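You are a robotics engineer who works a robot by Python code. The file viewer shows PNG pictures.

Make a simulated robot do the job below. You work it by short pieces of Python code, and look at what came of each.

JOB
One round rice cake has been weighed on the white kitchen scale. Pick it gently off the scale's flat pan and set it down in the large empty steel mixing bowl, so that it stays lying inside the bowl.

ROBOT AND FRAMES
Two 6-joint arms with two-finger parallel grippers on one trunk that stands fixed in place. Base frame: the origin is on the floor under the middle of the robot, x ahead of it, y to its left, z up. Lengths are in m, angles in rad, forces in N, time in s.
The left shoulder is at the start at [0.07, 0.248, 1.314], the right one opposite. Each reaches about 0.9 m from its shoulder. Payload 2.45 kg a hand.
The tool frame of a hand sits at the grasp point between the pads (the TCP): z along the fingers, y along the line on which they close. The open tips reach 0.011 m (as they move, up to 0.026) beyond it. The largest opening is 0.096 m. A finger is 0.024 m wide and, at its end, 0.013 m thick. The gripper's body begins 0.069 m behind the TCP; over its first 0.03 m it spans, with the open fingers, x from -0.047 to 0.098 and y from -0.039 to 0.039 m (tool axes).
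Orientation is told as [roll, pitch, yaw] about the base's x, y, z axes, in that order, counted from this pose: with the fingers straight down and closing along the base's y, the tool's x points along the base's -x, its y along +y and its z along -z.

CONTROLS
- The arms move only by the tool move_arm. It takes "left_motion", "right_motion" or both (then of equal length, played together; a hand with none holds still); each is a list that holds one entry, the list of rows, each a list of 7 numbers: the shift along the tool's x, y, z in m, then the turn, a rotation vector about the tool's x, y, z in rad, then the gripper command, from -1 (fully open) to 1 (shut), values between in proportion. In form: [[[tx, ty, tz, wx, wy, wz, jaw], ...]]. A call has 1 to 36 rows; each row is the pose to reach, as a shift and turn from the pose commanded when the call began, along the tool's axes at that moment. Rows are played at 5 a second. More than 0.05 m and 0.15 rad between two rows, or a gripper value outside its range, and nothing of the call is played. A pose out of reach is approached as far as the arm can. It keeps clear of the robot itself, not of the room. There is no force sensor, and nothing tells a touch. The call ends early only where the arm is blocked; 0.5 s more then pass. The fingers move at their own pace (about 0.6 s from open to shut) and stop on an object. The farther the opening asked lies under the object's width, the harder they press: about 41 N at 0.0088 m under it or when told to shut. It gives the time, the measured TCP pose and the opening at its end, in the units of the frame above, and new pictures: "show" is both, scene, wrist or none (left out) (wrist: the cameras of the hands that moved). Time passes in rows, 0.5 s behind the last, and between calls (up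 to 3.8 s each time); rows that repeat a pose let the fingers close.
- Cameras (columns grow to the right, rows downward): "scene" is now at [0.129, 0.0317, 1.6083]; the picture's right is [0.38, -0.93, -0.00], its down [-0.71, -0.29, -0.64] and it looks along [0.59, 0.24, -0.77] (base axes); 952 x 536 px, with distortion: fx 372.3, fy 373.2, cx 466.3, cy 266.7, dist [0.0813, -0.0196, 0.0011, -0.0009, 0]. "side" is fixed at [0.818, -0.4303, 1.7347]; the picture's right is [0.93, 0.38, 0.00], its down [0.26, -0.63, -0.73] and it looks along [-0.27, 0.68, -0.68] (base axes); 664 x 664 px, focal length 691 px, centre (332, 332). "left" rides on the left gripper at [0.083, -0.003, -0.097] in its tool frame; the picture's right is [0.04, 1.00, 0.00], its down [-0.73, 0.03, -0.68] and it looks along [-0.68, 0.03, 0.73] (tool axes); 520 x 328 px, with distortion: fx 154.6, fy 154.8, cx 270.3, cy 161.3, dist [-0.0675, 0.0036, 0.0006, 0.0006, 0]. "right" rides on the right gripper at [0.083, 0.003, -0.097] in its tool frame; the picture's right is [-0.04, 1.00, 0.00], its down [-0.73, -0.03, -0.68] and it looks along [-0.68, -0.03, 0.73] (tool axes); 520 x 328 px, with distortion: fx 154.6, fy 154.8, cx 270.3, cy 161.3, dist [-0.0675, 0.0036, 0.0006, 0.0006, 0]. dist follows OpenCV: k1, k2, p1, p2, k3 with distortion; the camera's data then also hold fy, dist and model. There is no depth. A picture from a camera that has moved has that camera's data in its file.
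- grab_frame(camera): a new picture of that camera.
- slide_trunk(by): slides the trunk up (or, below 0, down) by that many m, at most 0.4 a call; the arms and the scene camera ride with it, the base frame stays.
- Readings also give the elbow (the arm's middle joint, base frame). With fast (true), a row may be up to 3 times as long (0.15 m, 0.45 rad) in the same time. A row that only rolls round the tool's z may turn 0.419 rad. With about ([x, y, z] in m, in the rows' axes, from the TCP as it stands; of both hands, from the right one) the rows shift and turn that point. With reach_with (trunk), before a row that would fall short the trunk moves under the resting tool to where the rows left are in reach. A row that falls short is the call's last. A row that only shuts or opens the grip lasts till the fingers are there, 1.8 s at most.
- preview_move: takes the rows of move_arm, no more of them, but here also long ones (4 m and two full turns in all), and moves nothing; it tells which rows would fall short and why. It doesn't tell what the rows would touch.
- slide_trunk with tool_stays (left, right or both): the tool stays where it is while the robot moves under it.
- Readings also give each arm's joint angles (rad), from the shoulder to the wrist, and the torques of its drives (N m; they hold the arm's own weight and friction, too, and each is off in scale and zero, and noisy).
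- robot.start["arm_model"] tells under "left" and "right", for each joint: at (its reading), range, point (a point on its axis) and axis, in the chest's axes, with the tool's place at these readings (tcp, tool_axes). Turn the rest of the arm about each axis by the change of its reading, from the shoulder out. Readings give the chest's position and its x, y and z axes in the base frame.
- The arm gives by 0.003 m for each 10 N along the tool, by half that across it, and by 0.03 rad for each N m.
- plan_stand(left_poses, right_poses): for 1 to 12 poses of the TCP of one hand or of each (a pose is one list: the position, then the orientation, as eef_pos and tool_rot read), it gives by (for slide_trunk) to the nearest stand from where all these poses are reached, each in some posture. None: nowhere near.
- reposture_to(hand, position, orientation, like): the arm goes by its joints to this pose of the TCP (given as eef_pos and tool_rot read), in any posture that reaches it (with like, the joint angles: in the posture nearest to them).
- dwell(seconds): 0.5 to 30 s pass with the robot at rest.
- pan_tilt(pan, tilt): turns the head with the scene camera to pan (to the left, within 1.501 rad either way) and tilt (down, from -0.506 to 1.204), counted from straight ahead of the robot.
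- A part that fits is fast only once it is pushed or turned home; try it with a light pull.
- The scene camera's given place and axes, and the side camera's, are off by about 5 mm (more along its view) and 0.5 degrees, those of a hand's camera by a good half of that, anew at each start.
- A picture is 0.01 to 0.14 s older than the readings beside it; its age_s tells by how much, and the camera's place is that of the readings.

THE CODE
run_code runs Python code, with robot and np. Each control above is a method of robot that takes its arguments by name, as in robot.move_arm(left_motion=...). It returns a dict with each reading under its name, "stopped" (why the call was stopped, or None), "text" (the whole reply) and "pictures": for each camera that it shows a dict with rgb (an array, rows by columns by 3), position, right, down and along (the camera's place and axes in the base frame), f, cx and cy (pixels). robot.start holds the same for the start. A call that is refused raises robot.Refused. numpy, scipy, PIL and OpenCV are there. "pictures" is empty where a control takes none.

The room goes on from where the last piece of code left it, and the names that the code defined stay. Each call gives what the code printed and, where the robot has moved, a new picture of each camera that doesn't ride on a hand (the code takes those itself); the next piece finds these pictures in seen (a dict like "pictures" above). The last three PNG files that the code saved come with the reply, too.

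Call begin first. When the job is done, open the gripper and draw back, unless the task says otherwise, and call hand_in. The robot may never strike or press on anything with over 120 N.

Request:
begin()

```text
The code runs in /workdir/runs/start0.
t: 0.0
left_eef_pos: [0.4662, 0.4499, 1.3549]
left_tool_rot: [-0.001, 0.004, 0.001]
left_finger_gap: 0.0961
left_joint angles: [2.972, 0.567, 0.0, 1.686, -0.581, -1.304, 0.065]
left_joint torques: [17.86, -16.26, -0.96, -6.03, 0.19, -0.13, 0.03]
left_elbow: [0.1537, 0.452, 1.6216]
right_eef_pos: [0.5642, -0.2471, 1.1889]
right_tool_rot: [-0.001, 0.0, 0.001]
right_finger_gap: 0.0959
right_joint angles: [2.505, 0.0, 0.0, 1.726, 0.0, -0.777, 0.0]
right_joint torques: [20.57, -1.82, 0.19, -6.71, -0.01, -0.02, -0.08]
right_elbow: [0.3178, -0.248, 1.5979]
trunk travel left (down, up): [-0.798, 0.042]
chest position: [0.005, 0.002, 1.3131]
chest axes: [[1.0, 0.0, -0.0034], [0.0, 1.0, -0.001], [0.0034, 0.001, 1.0]]
head pan, tilt: [0.389, 0.871]
at 0 s; pictures: scene, side
```

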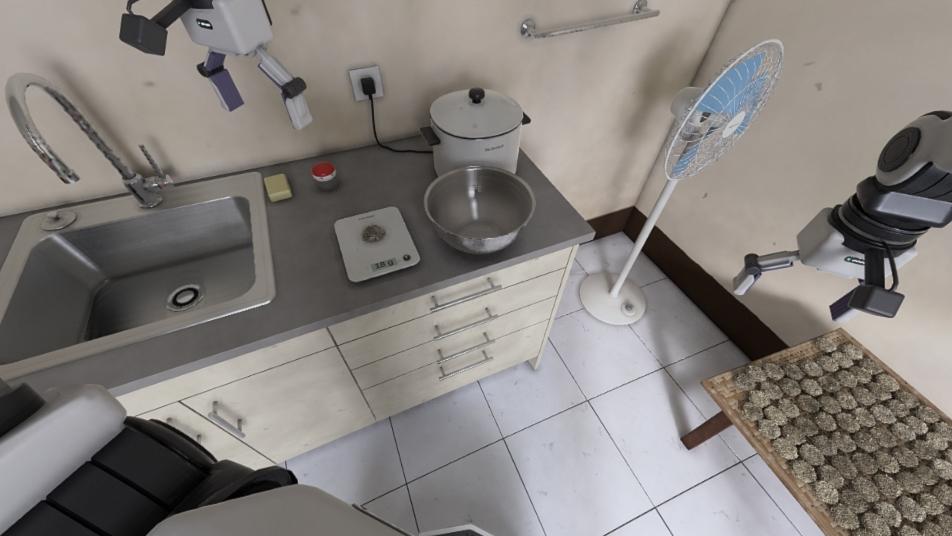

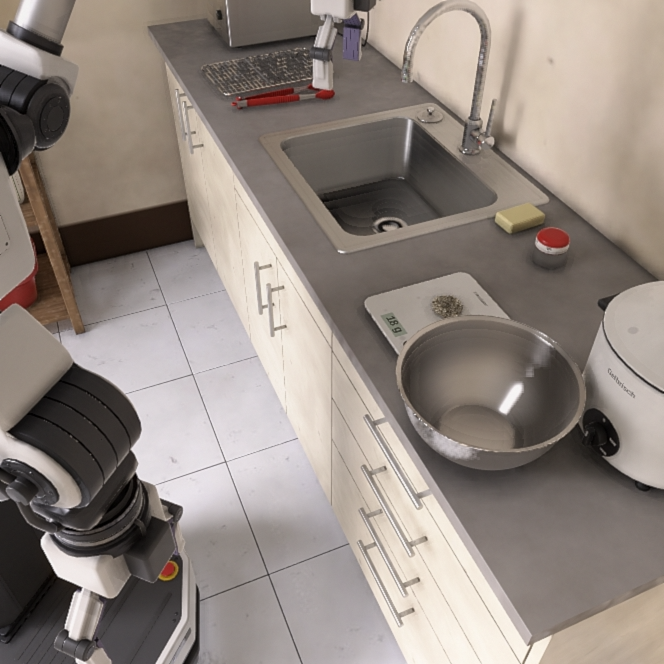

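```python
import cv2
from PIL import Image
print(robot.start.keys())
P=robot.start['pictures']
for k,v in P.items():
    print(k,{a:(b if a!='rgb' else b.shape) for a,b in v.items()})
def crop(p,x0,y0,x1,y1,s,name):
    im=Image.fromarray(p['rgb']).crop((x0,y0,x1,y1)).resize(((x1-x0)*s,(y1-y0)*s),Image.LANCZOS); im.save(name)
crop(P['scene'],320,150,560,300,5,'a.png')
crop(P['side'],350,250,610,490,4,'b.png')
print(robot.start['arm_model'])
```

```text
dict_keys(['stopped', 'text', 't', 'left_eef_pos', 'left_tool_rot', 'left_finger_gap', 'left_joint angles', 'left_joint torques', 'left_elbow', 'right_eef_pos', 'right_tool_rot', 'right_finger_gap', 'right_joint angles', 'right_joint torques', 'right_elbow', 'trunk travel left (down, up)', 'chest position', 'chest axes', 'head pan, tilt', 'pictures', 'arm_model'])
scene {'position': array([0.129 , 0.0317, 1.6083]), 'right': array([ 3.791e-01, -9.253e-01, -3.000e-04]), 'down': array([-0.7105, -0.2909, -0.6408]), 'along': array([ 0.5929,  0.2432, -0.7677]), 'f': 372.3, 'cx': 466.3, 'cy': 266.7, 'fy': 373.2, 'dist': array([ 0.0813, -0.0196,  0.0011, -0.0009,  0.    ]), 'model': 'radial', 'age_s': 0.045, 'rgb': (536, 952, 3)}
right {'position': array([ 0.481 , -0.2416,  1.2865]), 'right': array([ 0.0395,  0.9992, -0.0021]), 'down': array([ 0.7329, -0.0275,  0.6797]), 'along': array([ 0.6791, -0.0284, -0.7335]), 'f': 154.6, 'cx': 270.3, 'cy': 161.3, 'fy': 154.8, 'dist': array([-0.0675,  0.0036,  0.0006,  0.0006,  0.    ]), 'model': 'radial', 'age_s': 0.025, 'rgb': (328, 520, 3)}
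left {'position': array([0.3843, 0.4454, 1.4525]), 'right': array([-0.0393,  0.9992, -0.0024]), 'down': array([0.7361, 0.0306, 0.6762]), 'along': array([ 0.6757,  0.0247, -0.7367]), 'f': 154.6, 'cx': 270.3, 'cy': 161.3, 'fy': 154.8, 'dist': array([-0.0675,  0.0036,  0.0006,  0.0006,  0.    ]), 'model': 'radial', 'age_s': 0.048, 'rgb': (328, 520, 3)}
side {'position': array([ 0.818 , -0.4303,  1.7347]), 'right': array([0.9268, 0.3755, 0.    ]), 'down': array([ 0.2559, -0.6316, -0.7318]), 'along': array([-0.2748,  0.6783, -0.6815]), 'f': 691.1, 'cx': 332.0, 'cy': 332.0, 'age_s': 0.024, 'rgb': (664, 664, 3)}
{'left': {'at': [2.9716, 0.56793, 0.0, 1.68634, -0.58119, -1.30411, 0.0637], 'range': [[-1.15192, 2.96706], [-0.40143, 2.56563], [0.0, 0.0], [0.03491, 2.51327], [-2.86234, 2.86234], [-2.00713, 2.00713], [-3.00197, 3.00197]], 'point': [[0.0655, 0.1746, 0.0007], [0.0655, 0.2469, 0.0007], [0.0813, 0.3074, 0.0945], [0.1486, 0.4487, 0.3082], [0.2524, 0.4591, 0.3073], [0.4563, 0.4461, 0.2521], [0.4564, 0.4461, 0.1971]], 'axis': [[0.0, -1.0, -0.001], [-0.9862, -0.0002, 0.1658], [0.0, 0.0, 0.0], [-0.0892, 0.8435, -0.5296], [-0.9635, 0.0617, 0.2605], [-0.0641, -0.9979, -0.0006], [-0.0033, -0.0004, 1.0]], 'slides': [False, False, False, False, False, False, False], 'tcp': [0.4569, 0.4461, 0.0455], 'tool_axes': [[-1.0, 0.0004, -0.0033], [0.0004, 1.0, 0.0004], [0.0033, 0.0004, -1.0]]}, 'right': {'at': [2.5049, 0.00017, 0.0, 1.72596, -0.00017, -0.77632, 0.00017], 'range': [[-1.15192, 2.96706], [-0.40143, 2.56563], [0.0, 0.0], [0.03491, 2.51327], [-2.86234, 2.86234], [-2.00713, 2.00713], [-3.00197, 3.00197]], 'point': [[0.0655, -0.1773, 0.0003], [0.0655, -0.2496, 0.0002], [0.1322, -0.2497, 0.0911], [0.3129, -0.2499, 0.2848], [0.4051, -0.2499, 0.236], [0.5543, -0.2497, 0.0859], [0.5546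, -0.2497, 0.0309]], 'axis': [[0.0, -1.0, -0.001], [0.8061, 0.0006, -0.5918], [0.0, 0.0, 0.0], [0.0001, 1.0, 0.0011], [0.705, 0.0007, -0.7092], [0.0, -1.0, -0.001], [0.006, 0.001, -1.0]], 'slides': [False, False, False, False, False, False, False], 'tcp': [0.5555, -0.2495, -0.1207], 'tool_axes': [[-1.0, 0.0001, -0.006], [0.0001, 1.0, 0.001], [0.006, 0.001, -1.0]]}}
at 0 s; pictures: a.png, b.png
```

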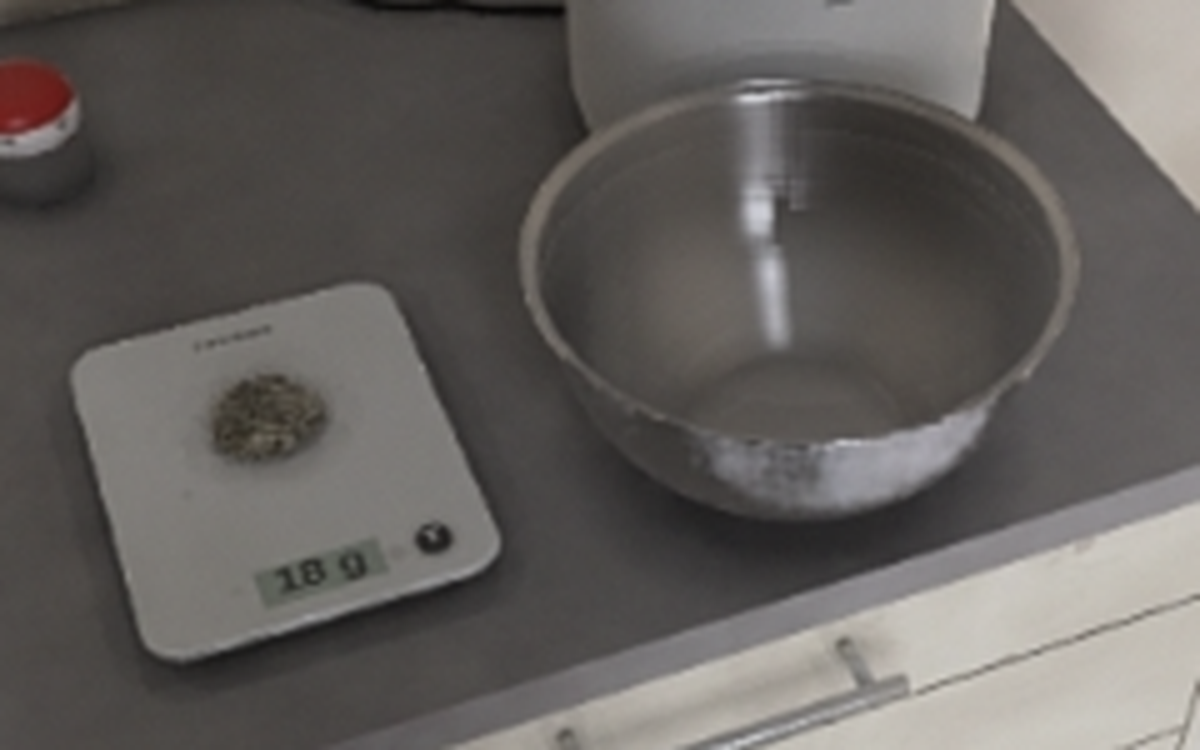

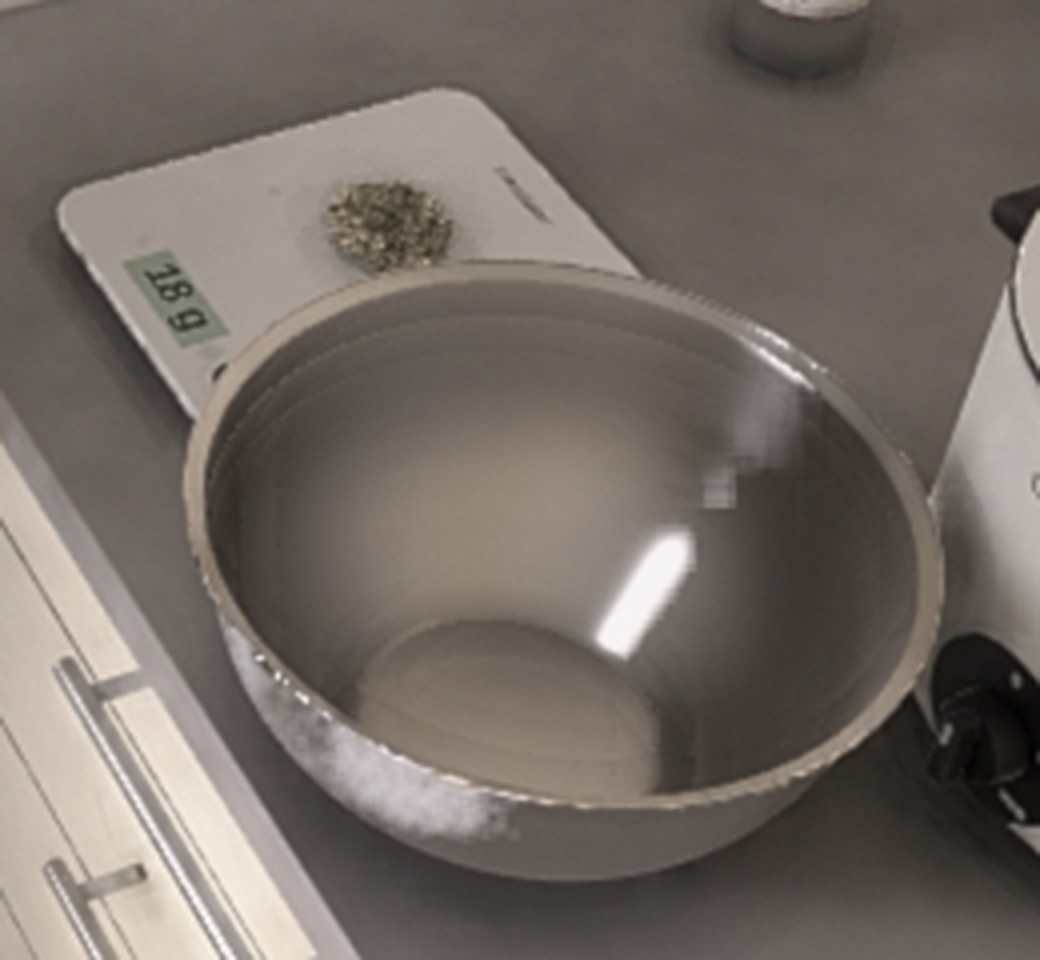

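```python
from scipy.spatial.transform import Rotation as Rot
from scipy.optimize import least_squares
np.set_printoptions(precision=4,suppress=True)
def KD(p):
    K=np.array([[p['f'],0,p['cx']],[0,p.get('fy',p['f']),p['cy']],[0,0,1.]]); return K,np.array(p.get('dist',np.zeros(5)),float)
def RC(p): return np.array([p['right'],p['down'],p['along']],float)
def ray(p,u,v):
    K,D=KD(p)
    x=cv2.undistortPointsIter(np.array([[[u,v]]],float),K,D,None,None,(3,100,1e-9))[0,0]
    d=RC(p).T@np.array([x[0],x[1],1]); return np.array(p['position'],float),d/np.linalg.norm(d)
def proj(p,X):
    K,D=KD(p); X=np.atleast_2d(np.array(X,float))
    c=(X-p['position'])@RC(p).T
    return cv2.projectPoints(c,np.zeros(3),np.zeros(3),K,D)[0][:,0]
def tri(obs):
    A=np.zeros((3,3));b=np.zeros(3);rs=[]
    for p,u,v in obs:
        o,d=ray(p,u,v);M=np.eye(3)-np.outer(d,d);A+=M;b+=M@o;rs.append((o,M))
    X=np.linalg.solve(A,b); return X,[round(float(np.linalg.norm(M@(X-o))),4) for o,M in rs]
def onz(p,u,v,z):
    o,d=ray(p,u,v); return o+d*(z-o[2])/d[2]
S=P['scene'];D=P['side']
a=lambda u,v:(S,320+u/5-.5,150+v/5-.5)
b=lambda u,v:(D,350+u/4-.5,250+v/4-.5)
print('cake',tri([a(268,415),b(390,224)]))
print('display',tri([a(322,574),b(176,299)]))
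print('brand',tri([a(234,338),b(523,196)]))
print('disp corner',tri([a(253,573),b(160,252)]),tri([a(266,610),b(124,262)]))
print('corner',tri([a(74,360),b(455,89)]),tri([a(157,657),b(59,203)]))
print('counter corner',tri([(S,595,232),(D,530,645)]))
rimS=[(521,255),(545,182),(620,118),(765,79),(900,98),(1010,155),(1078,255),(1040,365),(940,422),(810,446),(680,425),(570,360)]
rimD=[(184,490),(220,385),(330,290),(470,260),(640,278),(800,355),(920,480),(944,590),(900,700),(780,785),(600,808),(440,785),(290,700),(205,590)]
def res(x):
    r=[]
    for o in [a(*q) for q in rimS]+[b(*q) for q in rimD]:
        X=onz(*o,x[2]); r.append(np.hypot(X[0]-x[0],X[1]-x[1])-x[3])
    return r
f=least_squares(res,[.75,.25,1.0,.13]);print(f.x,f.fun)
```

```text
cake (array([0.6595, 0.5021, 0.9395]), [0.001, 0.001])
display (array([0.5849, 0.4296, 0.9302]), [0.0008, 0.0008])
brand (array([0.7083, 0.5538, 0.9312]), [0.0014, 0.0014])
disp corner (array([0.5698, 0.456 , 0.933 ]), [0.0028, 0.0028]) (array([0.5562, 0.4428, 0.9305]), [0.0002, 0.0002])
corner (array([0.6609, 0.6187, 0.9321]), [0.0022, 0.0022]) (array([0.5149, 0.4747, 0.9273]), [0.0012, 0.0012])
counter corner (array([ 0.907 , -0.0177,  0.9059]), [0.0037, 0.0037])
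[0.7723 0.2622 1.0372 0.1297] [ 0.0006  0.0021  0.0032  0.0035 -0.0019 -0.0037  0.0002  0.0013 -0.0016
 -0.0012 -0.0018 -0.0015 -0.0003 -0.0018  0.001  -0.0001 -0.0006 -0.0028
 -0.0004 -0.0006 -0.0008  0.0002 -0.0004  0.0033  0.0029  0.0012]
at 0 s; pictures: none, as the robot has not moved
```

```python
for yaw in [0,0.4,0.78]:
    r=robot.plan_stand(left_poses=[[0.66,0.502,1.15,0,0,yaw],[0.66,0.502,0.945,0,0,yaw],[0.775,0.262,1.15,0,0,yaw],[0.785,0.262,0.925,0,0,yaw]])
    print(yaw,r['text'])
Image.fromarray(P['left']['rgb']).resize((1040,656),Image.LANCZOS).save('a.png')
crop(P['scene'],100,0,340,150,4,'b.png')
crop(P['scene'],712,100,952,340,4,'c.png')
print('cooker knob',tri([(S,477,92),(D,700,320)]))
```

```text
0 by: None
0.4 by: None
0.78 by: None
cooker knob (array([1.0087, 0.3585, 1.1535]), [0.0098, 0.0098])
at 0 s; pictures: scene, side, a.png, b.png, c.png
```

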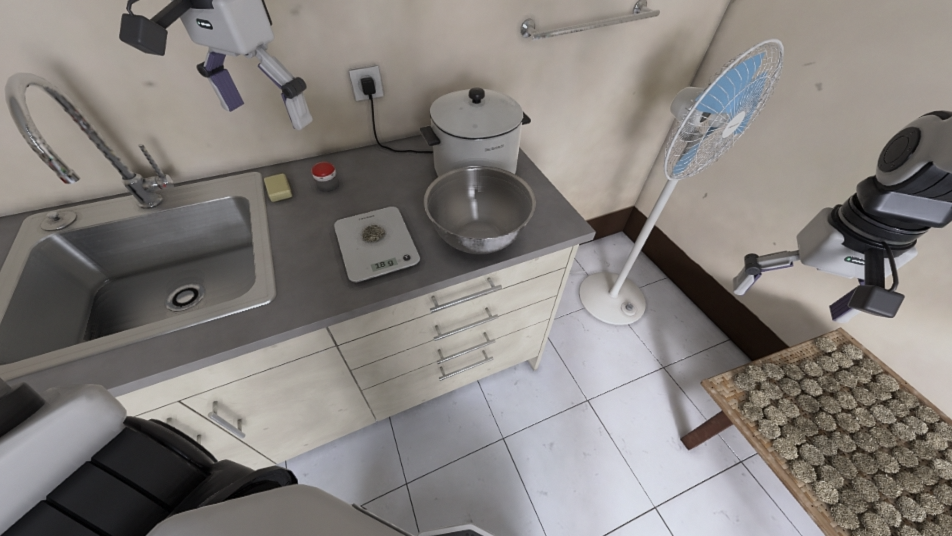

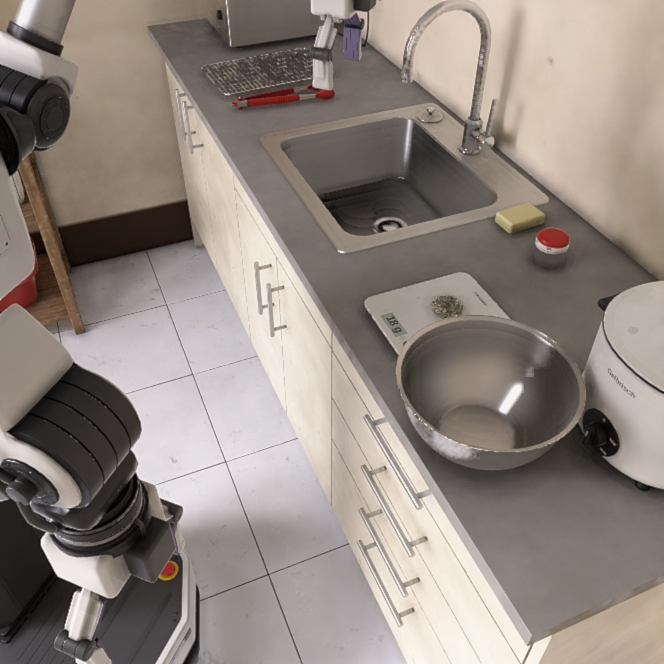

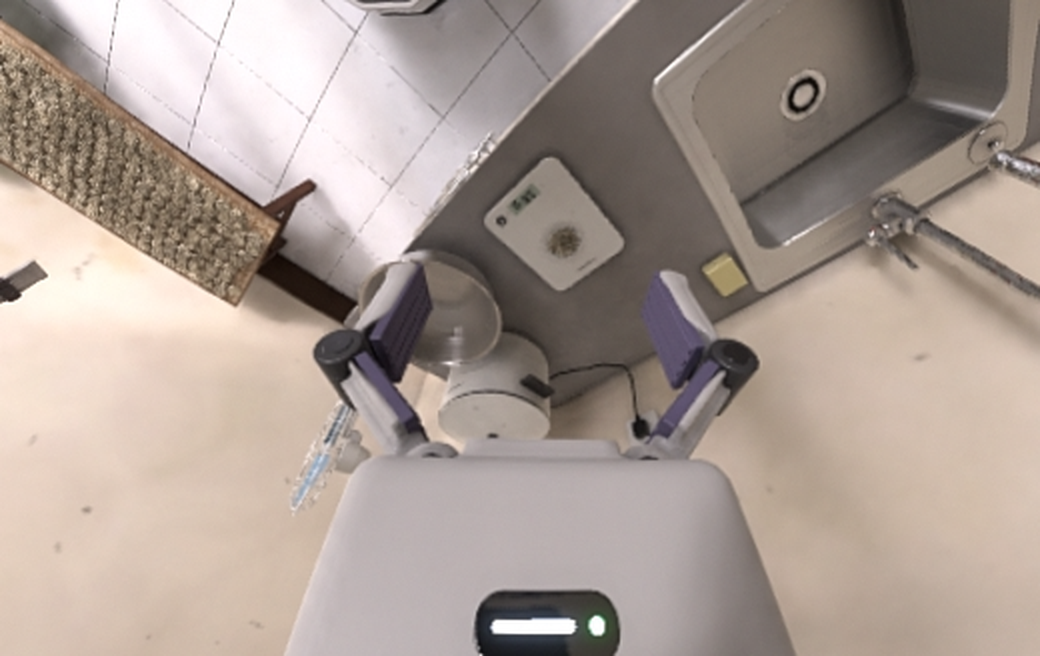

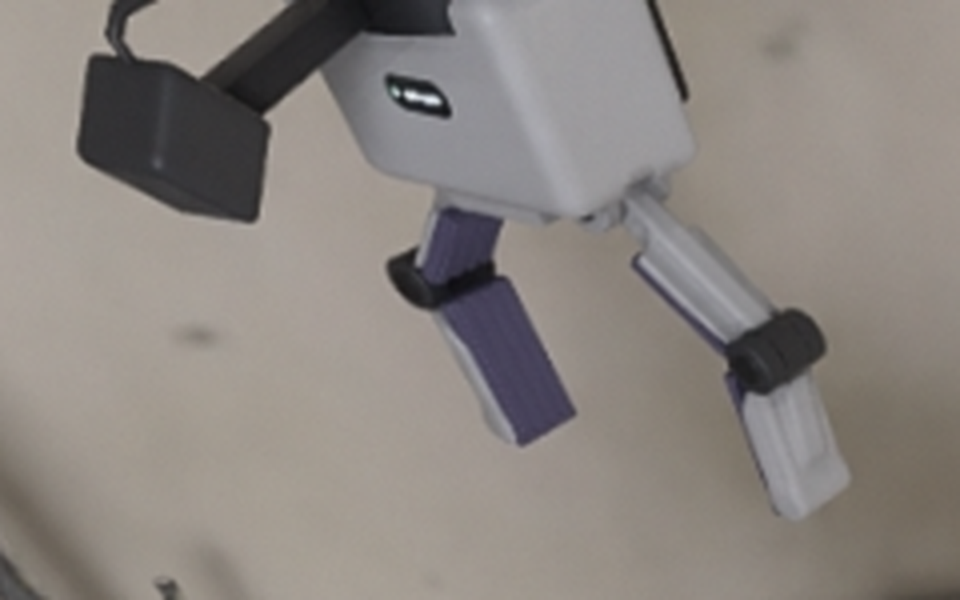

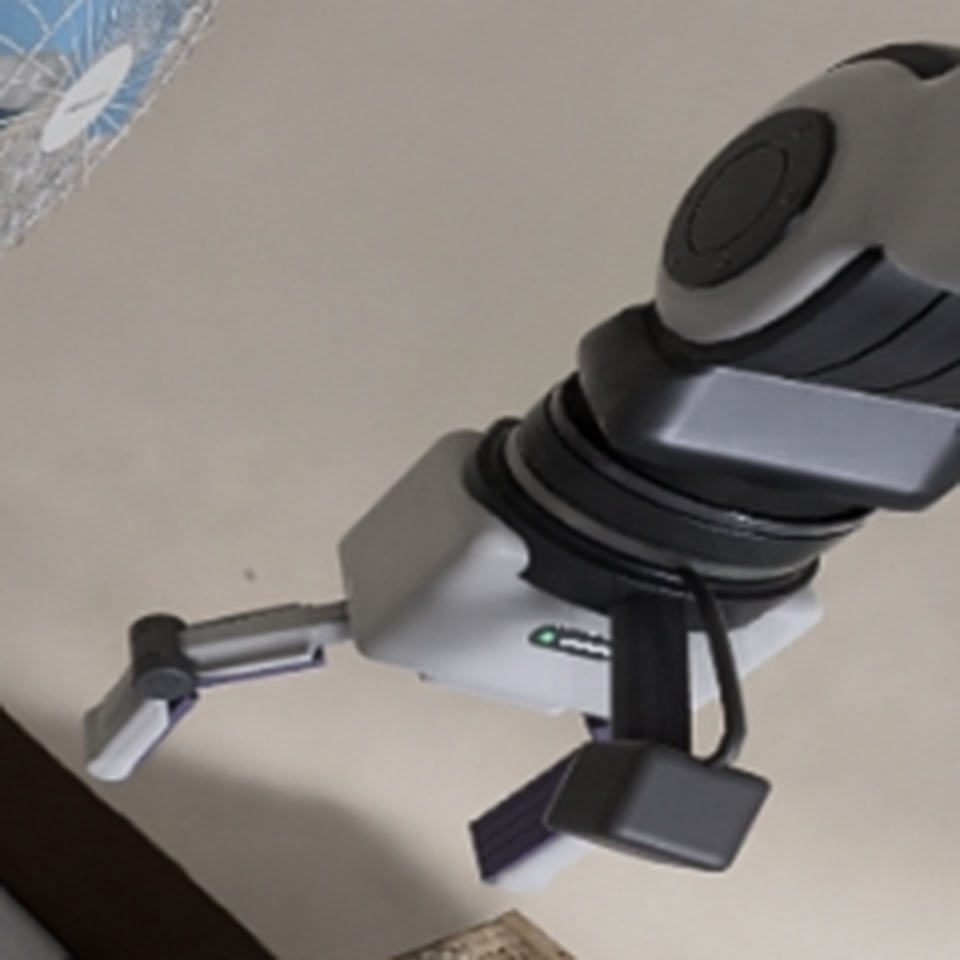

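```python
import time
t0=time.time()
for nm,pos in [('cake',[0.66,0.502,0.955]),('abovecake',[0.66,0.502,1.10]),('abovebowl',[0.765,0.262,1.10]),('bowl',[0.772,0.262,0.94])]:
    yaw=np.arctan2(pos[1]-0.248,pos[0]-0.07)
    for pit in [0,-0.15,-0.3,-0.45,-0.6]:
        r=robot.plan_stand(left_poses=[pos+[0,pit,float(yaw)]])
        print(nm,pit,r['text'])
print(time.time()-t0)
```

```text
cake 0 by: -0.1
cake -0.15 by: -0.1
cake -0.3 by: -0.1
cake -0.45 by: -0.1
cake -0.6 by: -0.1
abovecake 0 by: 0.0
abovecake -0.15 by: 0.0
abovecake -0.3 by: 0.0
abovecake -0.45 by: 0.0
abovecake -0.6 by: 0.0
abovebowl 0 by: None
abovebowl -0.15 by: None
abovebowl -0.3 by: 0.0
abovebowl -0.45 by: 0.0
abovebowl -0.6 by: 0.0
bowl 0 by: None
bowl -0.15 by: None
bowl -0.3 by: -0.1
bowl -0.45 by: -0.2
bowl -0.6 by: -0.2
4.002738952636719
at 0 s; pictures: scene, side
```

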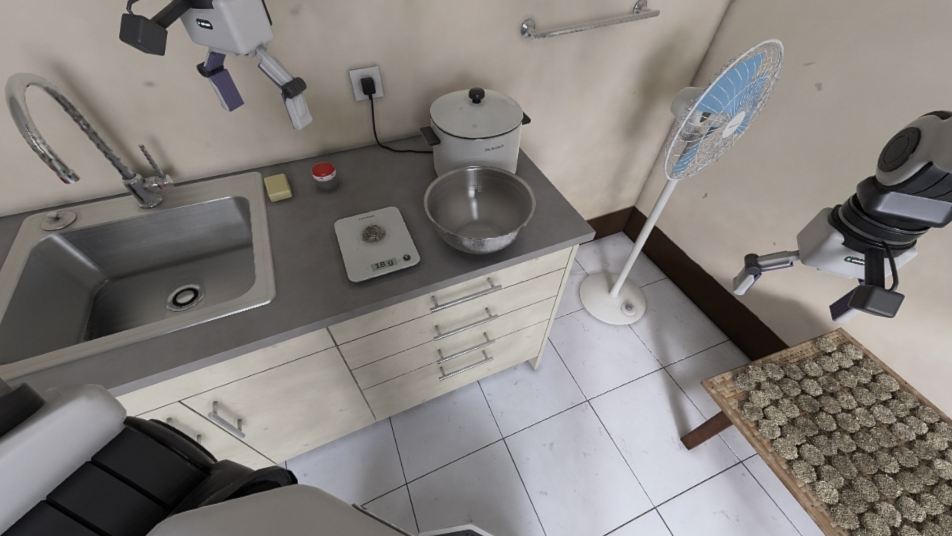

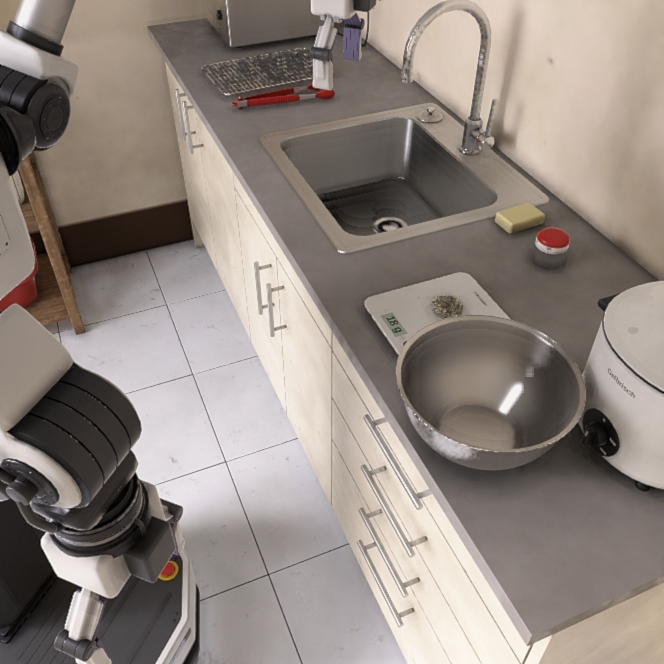

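```python
AM=robot.start['arm_model']['left']
R0=np.diag([-1.,1,-1])
def rpy2R(e): return Rot.from_euler('xyz',e).as_matrix()@R0
def R2rpy(R): return Rot.from_matrix(R@R0.T).as_euler('xyz')
CA=np.array(robot.start['chest axes']).T; CP=np.array(robot.start['chest position'])
def fk(q,dz=0,pts=False):
    R=np.eye(3);t=np.zeros(3);out=[]
    for i in range(7):
        ax=np.array(AM['axis'][i]);p=np.array(AM['point'][i])
        out.append(CA@(R@p+t)+CP+[0,0,dz])
        if np.linalg.norm(ax)<.1: continue
        Ri=Rot.from_rotvec(ax/np.linalg.norm(ax)*(q[i]-AM['at'][i])).as_matrix()
        t=R@(p-Ri@p)+t;R=R@Ri
    pos=CA@(R@np.array(AM['tcp'])+t)+CP+[0,0,dz]; Rt=CA@R@np.array(AM['tool_axes']).T
    return (pos,Rt,out) if pts else (pos,Rt)
print(fk(robot.start['left_joint angles']))
idx=[0,1,3,4,5,6]
def ik(pos,R,q0,dz):
    def full(x):
        q=np.zeros(7);q[idx]=x;return q
    def f(x):
        p,Rt=fk(full(x),dz); return np.r_[p-pos,0.2*Rot.from_matrix(Rt@R.T).as_rotvec()]
    lo=np.array(AM['range'])[idx,0];hi=np.array(AM['range'])[idx,1]
    s=least_squares(f,np.clip(np.array(q0)[idx],lo+1e-3,hi-1e-3),bounds=(lo,hi))
    return full(s.x),np.linalg.norm(s.fun)
def RR(yaw,lean): return rpy2R([0,lean,yaw])
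for sg in [1,-1]:
  for nm,pos,yaw in [('cake',[0.66,0.502,0.955],.4+sg*2.7),('abovecake',[0.66,0.502,1.10],.4+sg*2.7),('abovebowl',[0.772,0.262,1.10],sg*2.7),('bowl',[0.772,0.262,0.94],sg*2.7)]:
    for lean in [0.15,0.25,0.35]:
        q,e=ik(np.array(pos),RR(yaw,lean),[2,0.1,0,1,0,-1,sg*2.5],-0.12)
        print(sg,nm,lean,q,round(e,4))
for z in [.7,.8,.9]: print(onz(S,703,382,z),onz(S,840,328,z))
```

```text
(array([0.4622, 0.4481, 1.357 ]), array([[-1.    , -0.001 ,  0.0007],
       [-0.001 ,  1.    ,  0.0002],
       [-0.0007,  0.0002, -1.    ]]))
1 cake 0.15 [ 2.0729  0.493   0.      1.1271 -0.2279 -0.773   2.7985] 0.0
1 cake 0.25 [ 2.1223  0.5268  0.      1.2353 -0.245  -0.6178  2.7962] 0.0
1 cake 0.35 [ 2.1619  0.5624  0.      1.3301 -0.2591 -0.4673  2.7866] 0.0
1 abovecake 0.15 [ 2.2982  0.4779  0.      1.0676 -0.2872 -1.0489  2.838 ] 0.0
1 abovecake 0.25 [ 2.3619  0.5115  0.      1.1861 -0.3164 -0.8974  2.8555] 0.0
1 abovecake 0.35 [ 2.4169  0.5481  0.      1.2918 -0.3531 -0.7509  2.8748] 0.0
1 abovebowl 0.15 [ 1.9423  0.0393  0.      0.4592  0.0562 -1.3501  2.6538] 0.0
1 abovebowl 0.25 [ 2.06    0.0555  0.      0.7229  0.1018 -1.1178  2.6136] 0.0
1 abovebowl 0.35 [ 2.1324  0.0729  0.      0.8941  0.1608 -0.9358  2.5564] 0.0
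1 bowl 0.15 [ 1.7632  0.0403  0.      0.5848  0.0713 -1.0464  2.6284] 0.0
1 bowl 0.25 [ 1.8475  0.0566  0.      0.7898  0.1383 -0.8418  2.5628] 0.0
1 bowl 0.35 [ 1.9018  0.0742  0.      0.9361  0.2357 -0.6717  2.463 ] 0.0
-1 cake 0.15 [ 2.0628  0.4425  0.      1.1278 -0.3791 -0.791  -2.4551] 0.0
-1 cake 0.25 [ 2.103   0.4376  0.      1.2366 -0.5393 -0.6611 -2.3048] 0.0
-1 cake 0.35 [ 2.1317  0.4306  0.      1.3319 -0.7537 -0.5544 -2.0959] 0.0
-1 abovecake 0.15 [ 2.2848  0.4291  0.      1.0683 -0.3982 -1.0661 -2.4749] 0.0
-1 abovecake 0.25 [ 2.3365  0.4252  0.      1.1874 -0.5146 -0.9352 -2.3724] 0.0
-1 abovecake 0.35 [ 2.3773  0.4201  0.      1.2936 -0.6555 -0.8199 -2.2422] 0.0
-1 abovebowl 0.15 [ 1.9464 -0.0002  0.      0.4687 -0.0655 -1.3426 -2.6893] 0.0
-1 abovebowl 0.25 [ 2.0635 -0.014   0.      0.7317 -0.1142 -1.1092 -2.6474] 0.0
-1 abovebowl 0.35 [ 2.136  -0.0291  0.      0.9039 -0.1755 -0.925  -2.5888] 0.0
-1 bowl 0.15 [ 1.766  -0.0002  0.      0.5915 -0.074  -1.0401 -2.6666] 0.0
-1 bowl 0.25 [ 1.8506 -0.0143  0.      0.7977 -0.1423 -0.8328 -2.6016] 0.0
-1 bowl 0.35 [ 1.9051 -0.0296  0.      0.9455 -0.2406 -0.6596 -2.5022] 0.0
[ 0.7107 -0.3597  0.7   ] [ 1.0127 -0.6818  0.7   ]
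[ 0.6466 -0.3166  0.8   ] [ 0.9154 -0.6033  0.8   ]
[ 0.5826 -0.2735  0.9   ] [ 0.8181 -0.5247  0.9   ]
at 0 s; pictures: none, as the robot has not moved
```

```python
print('tray corner',tri([(S,703,382),(P['left'],282/2,226/2)]),tri([(S,840,328),(P['left'],237/2,305/2)]))
Image.fromarray(P['right']['rgb']).resize((1040,656),Image.LANCZOS).save('a.png')
last=robot.start
def cur(): return np.array(last['left_eef_pos'],float),rpy2R(last['left_tool_rot'])
def rows_to(pos,R,jaw,step=0.025,astep=0.12,n=None,hold=1):
    p0,Rc=cur()
    d=Rc.T@(np.array(pos,float)-p0); w=Rot.from_matrix(Rc.T@R).as_rotvec()
    if n is None: n=max(1,int(np.ceil(max(np.linalg.norm(d)/step,np.linalg.norm(w)/astep))))
    rows=[[float(v) for v in np.r_[d*k/n,w*k/n,jaw]] for k in range(1,n+1)]
    return rows+[rows[-1]]*hold
def rep():
    print('t',last['t'],'pos',last['left_eef_pos'],'rot',last['left_tool_rot'],'gap',last['left_finger_gap'],'stopped',last['stopped'])
    print(' q',last['left_joint angles'],'tau',last['left_joint torques'],'chest',last['chest position'])
def goto(pos,R,jaw,show='wrist',**k):
    global last
    last=robot.move_arm(left_motion=[rows_to(pos,R,jaw,**k)],show=show); rep(); return last
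def save(p,name,s=2): Image.fromarray(p['rgb']).resize((p['rgb'].shape[1]*s,p['rgb'].shape[0]*s),Image.LANCZOS).save(name)
print(robot.preview_move(left_motion=[rows_to([0.62,0.47,1.22],RR(-2.3,0.2),-1)])['text'])
```

```text
tray corner (array([ 0.8703, -0.4671,  0.4513]), [0.0004, 0.0004]) (array([ 1.2281, -0.8559,  0.4781]), [0.0004, 0.0004])
every row is in reach
at 0 s; pictures: scene, side, a.png
```

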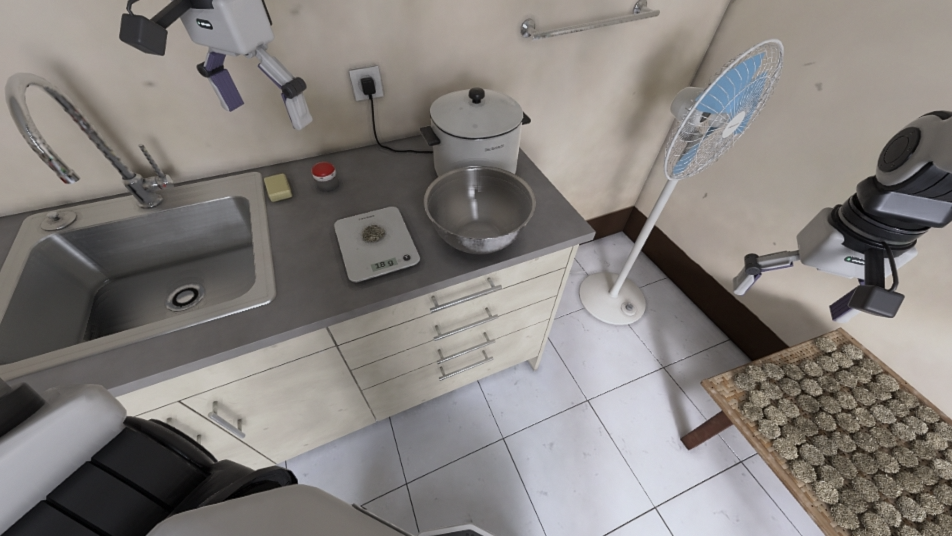

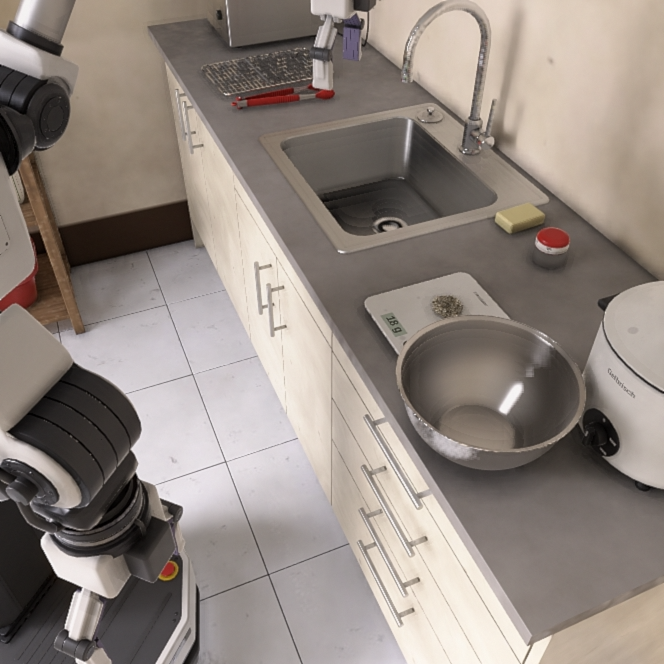

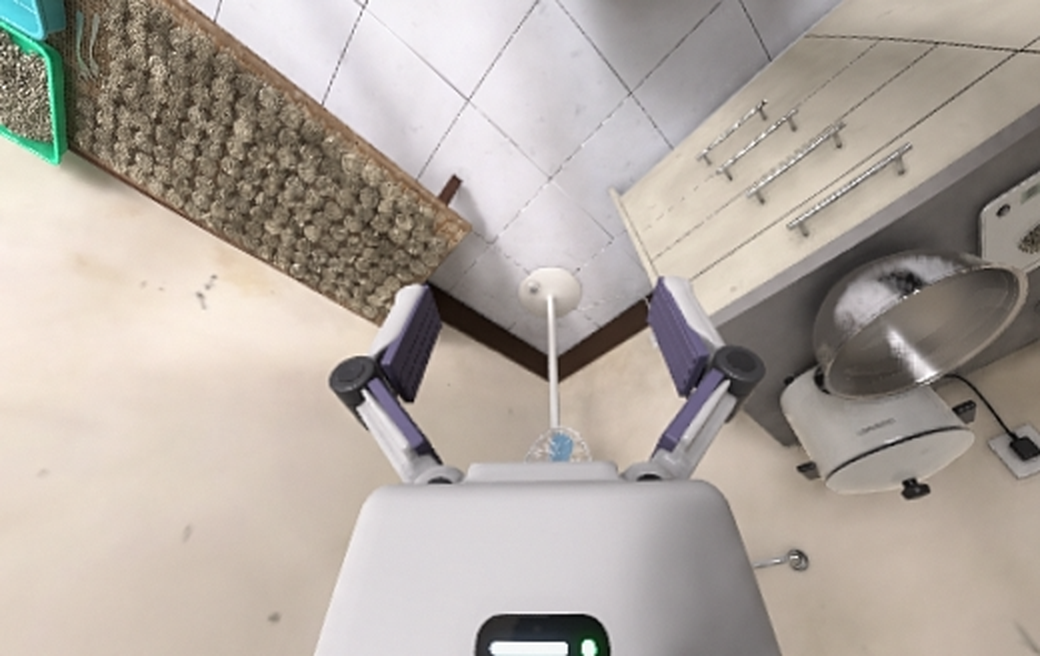

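```python
goto([0.62,0.47,1.24],RR(-2.3,0.2),-1)
last=robot.slide_trunk(by=-0.12);rep()
V1=robot.grab_frame(camera='left')['pictures']['left'];save(V1,'a.png')
```

```text
t 5.2 pos [0.6188, 0.4681, 1.24] rot [0.002, 0.197, -2.301] gap 0.0961 stopped None
 q [2.501, 0.426, 0.0, 1.415, -0.557, -0.932, -2.281] tau [29.32, -11.79, -0.89, -6.08, -0.13, 0.07, 0.01] chest [0.0056, 0.0015, 1.3119]
t 7.3 pos [0.6164, 0.4677, 1.1215] rot [0.003, 0.197, -2.3] gap 0.0961 stopped None
 q [2.499, 0.426, 0.0, 1.414, -0.555, -0.934, -2.283] tau [27.91, -11.66, -0.84, -6.18, 0.03, 0.16, -0.07] chest [0.0052, 0.0005, 1.1929]
at 7 s; pictures: scene, side, a.png
```

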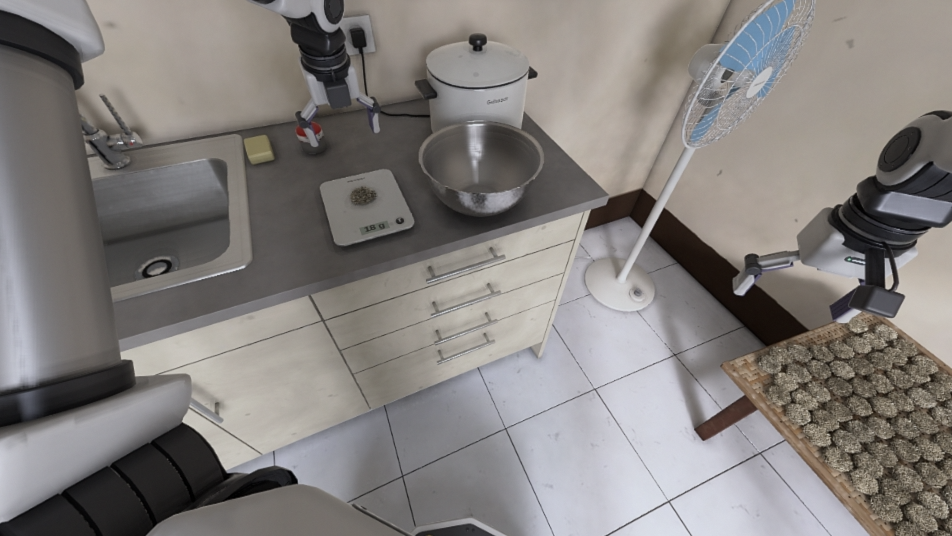

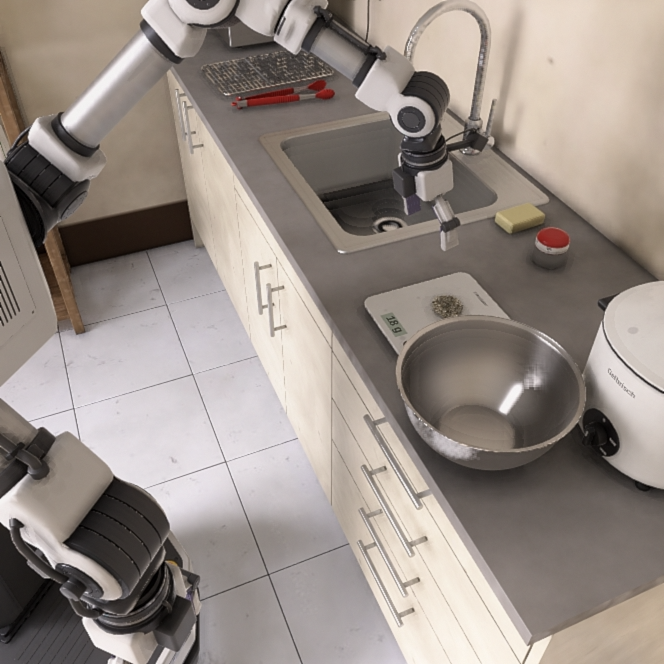

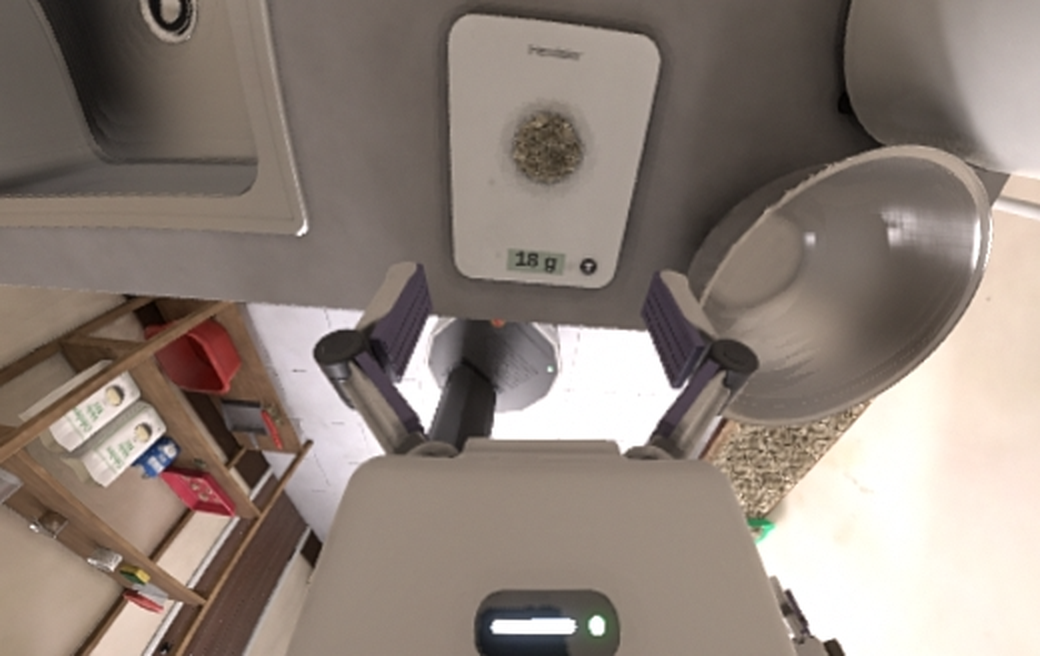

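```python
goto([0.65,0.492,1.04],RR(-2.3,0.2),-1,step=0.015)
V2=robot.grab_frame(camera='left')['pictures']['left']
goto([0.655,0.497,1.00],RR(-2.3,0.2),-1,step=0.01)
V3=robot.grab_frame(camera='left')['pictures']['left']
crop(V1,210,0,340,150,6,'a.png');crop(V2,190,0,360,180,6,'b.png');crop(V3,180,0,370,200,5,'c.png')
```

```text
t 9.2 pos [0.6514, 0.4915, 1.0379] rot [-0.004, 0.204, -2.304] gap 0.0961 stopped None
 q [2.279, 0.438, 0.0, 1.276, -0.518, -0.831, -2.339] tau [32.48, -9.44, -1.12, -6.07, -0.08, 0.17, 0.09] chest [0.004, 0.0007, 1.1936]
t 10.4 pos [0.6544, 0.4973, 0.9996] rot [0.003, 0.197, -2.3] gap 0.0961 stopped None
 q [2.204, 0.45, 0.0, 1.258, -0.503, -0.77, -2.354] tau [33.26, -8.82, -0.94, -5.8, -0.11, 0.14, 0.03] chest [0.0042, 0.001, 1.1936]
at 11 s; pictures: scene, side, a.png, b.png, c.png
```

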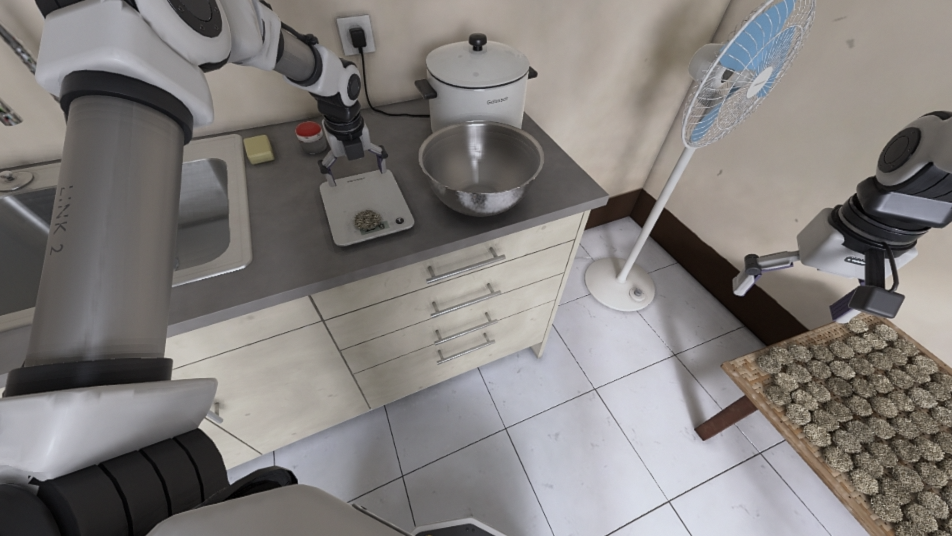

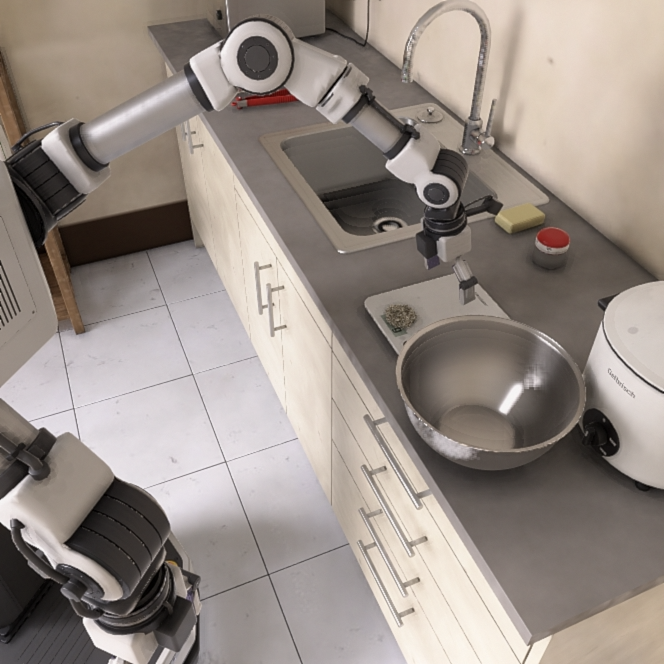

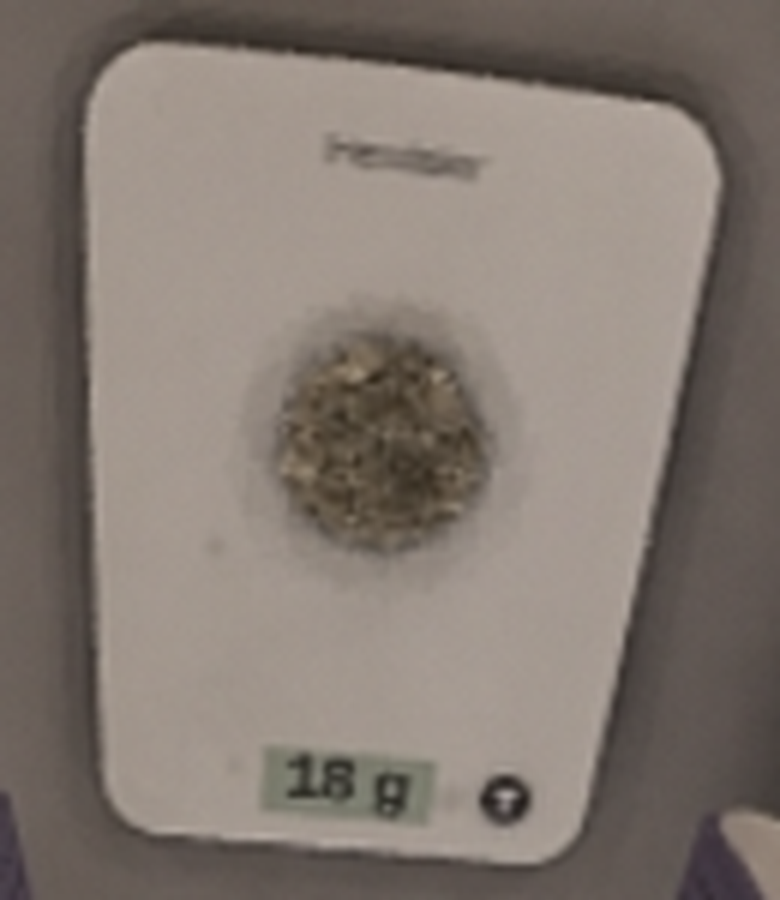

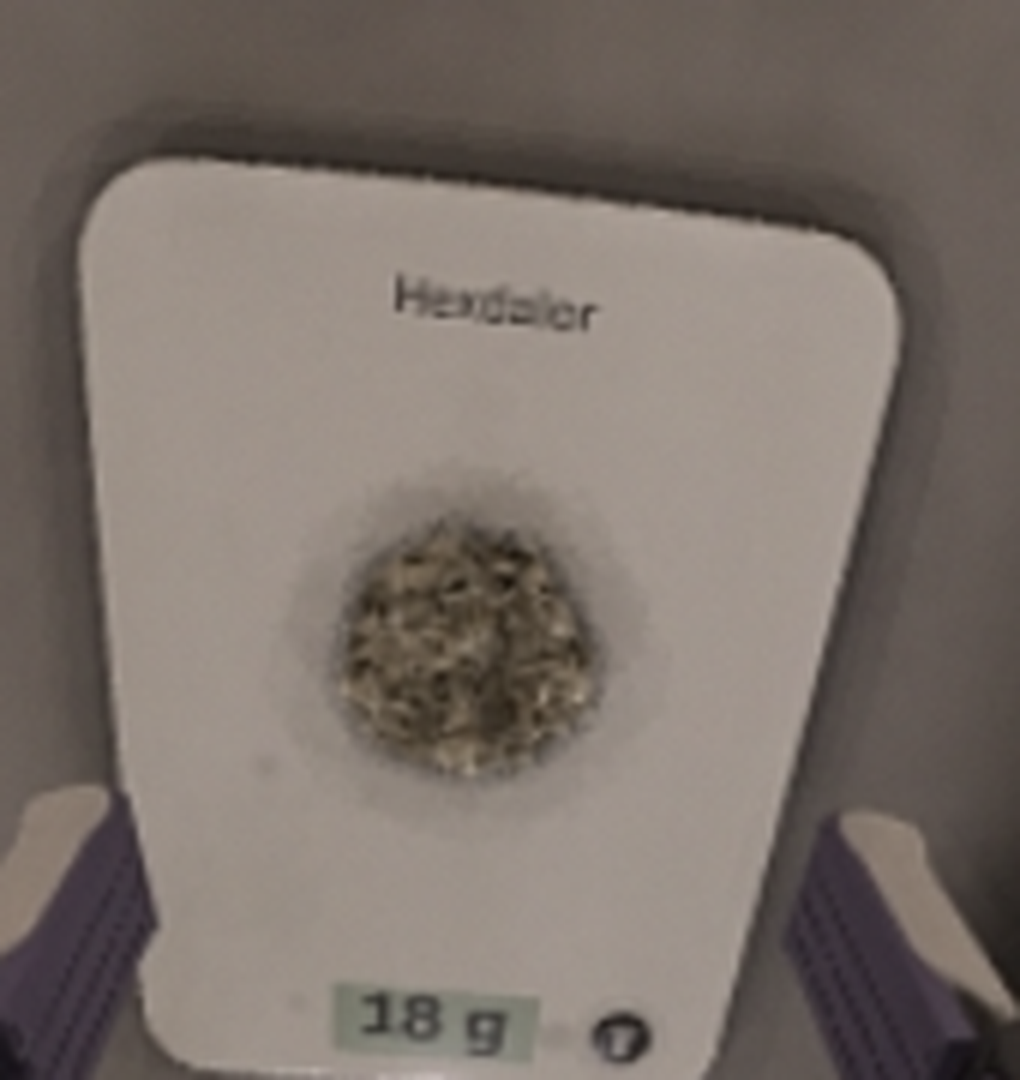

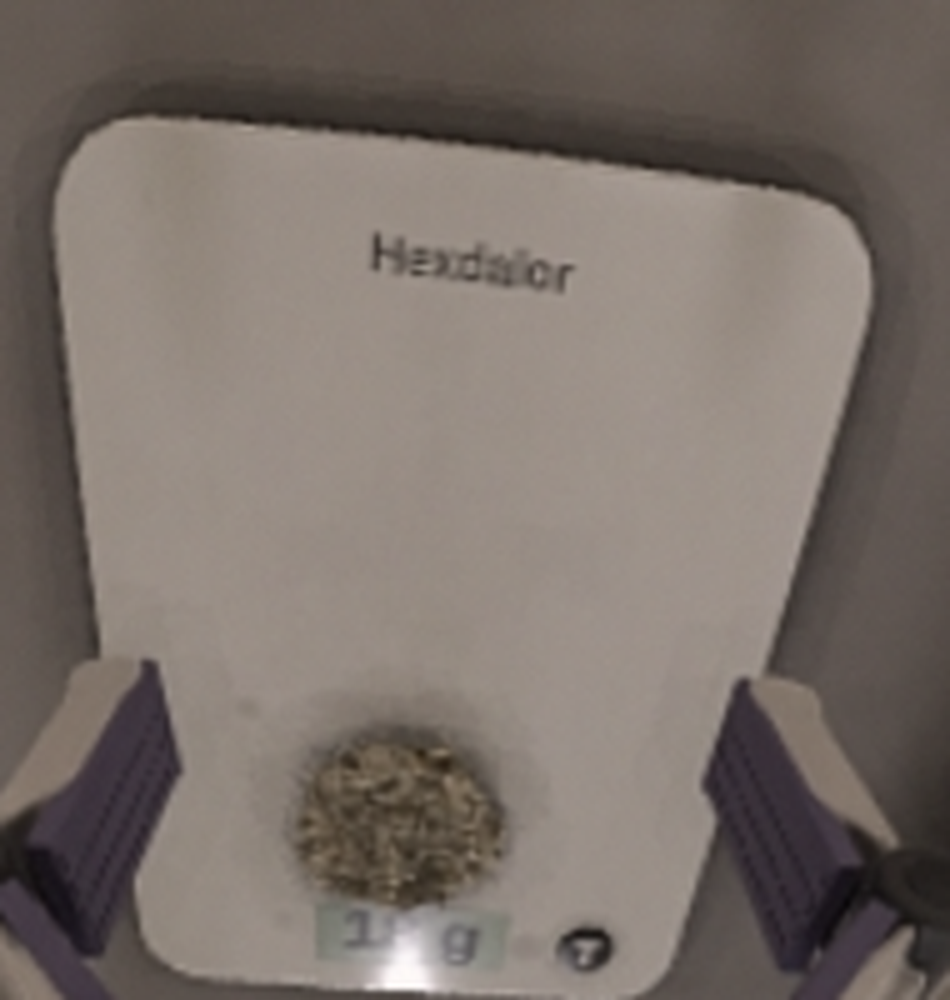

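```python
S1=seen['scene'];D1=seen['side']
last=robot.dwell(seconds=2);rep()
V4=robot.grab_frame(camera='left')['pictures']['left']
S2=robot.grab_frame(camera='scene')['pictures']['scene']
D2=robot.grab_frame(camera='side')['pictures']['side']
crop(V4,180,20,370,220,5,'a.png');crop(S2,300,130,440,260,7,'b.png');crop(D2,350,230,520,370,6,'c.png')
```

```text
t 12.7 pos [0.6541, 0.497, 0.9999] rot [0.003, 0.197, -2.3] gap 0.0961 stopped None
 q [2.206, 0.45, 0.0, 1.26, -0.503, -0.768, -2.353] tau [32.64, -9.26, -0.56, -6.32, 0.0, 0.12, -0.04] chest [0.004, 0.0008, 1.1936]
at 13 s; pictures: scene, side, a.png, b.png, c.png
```

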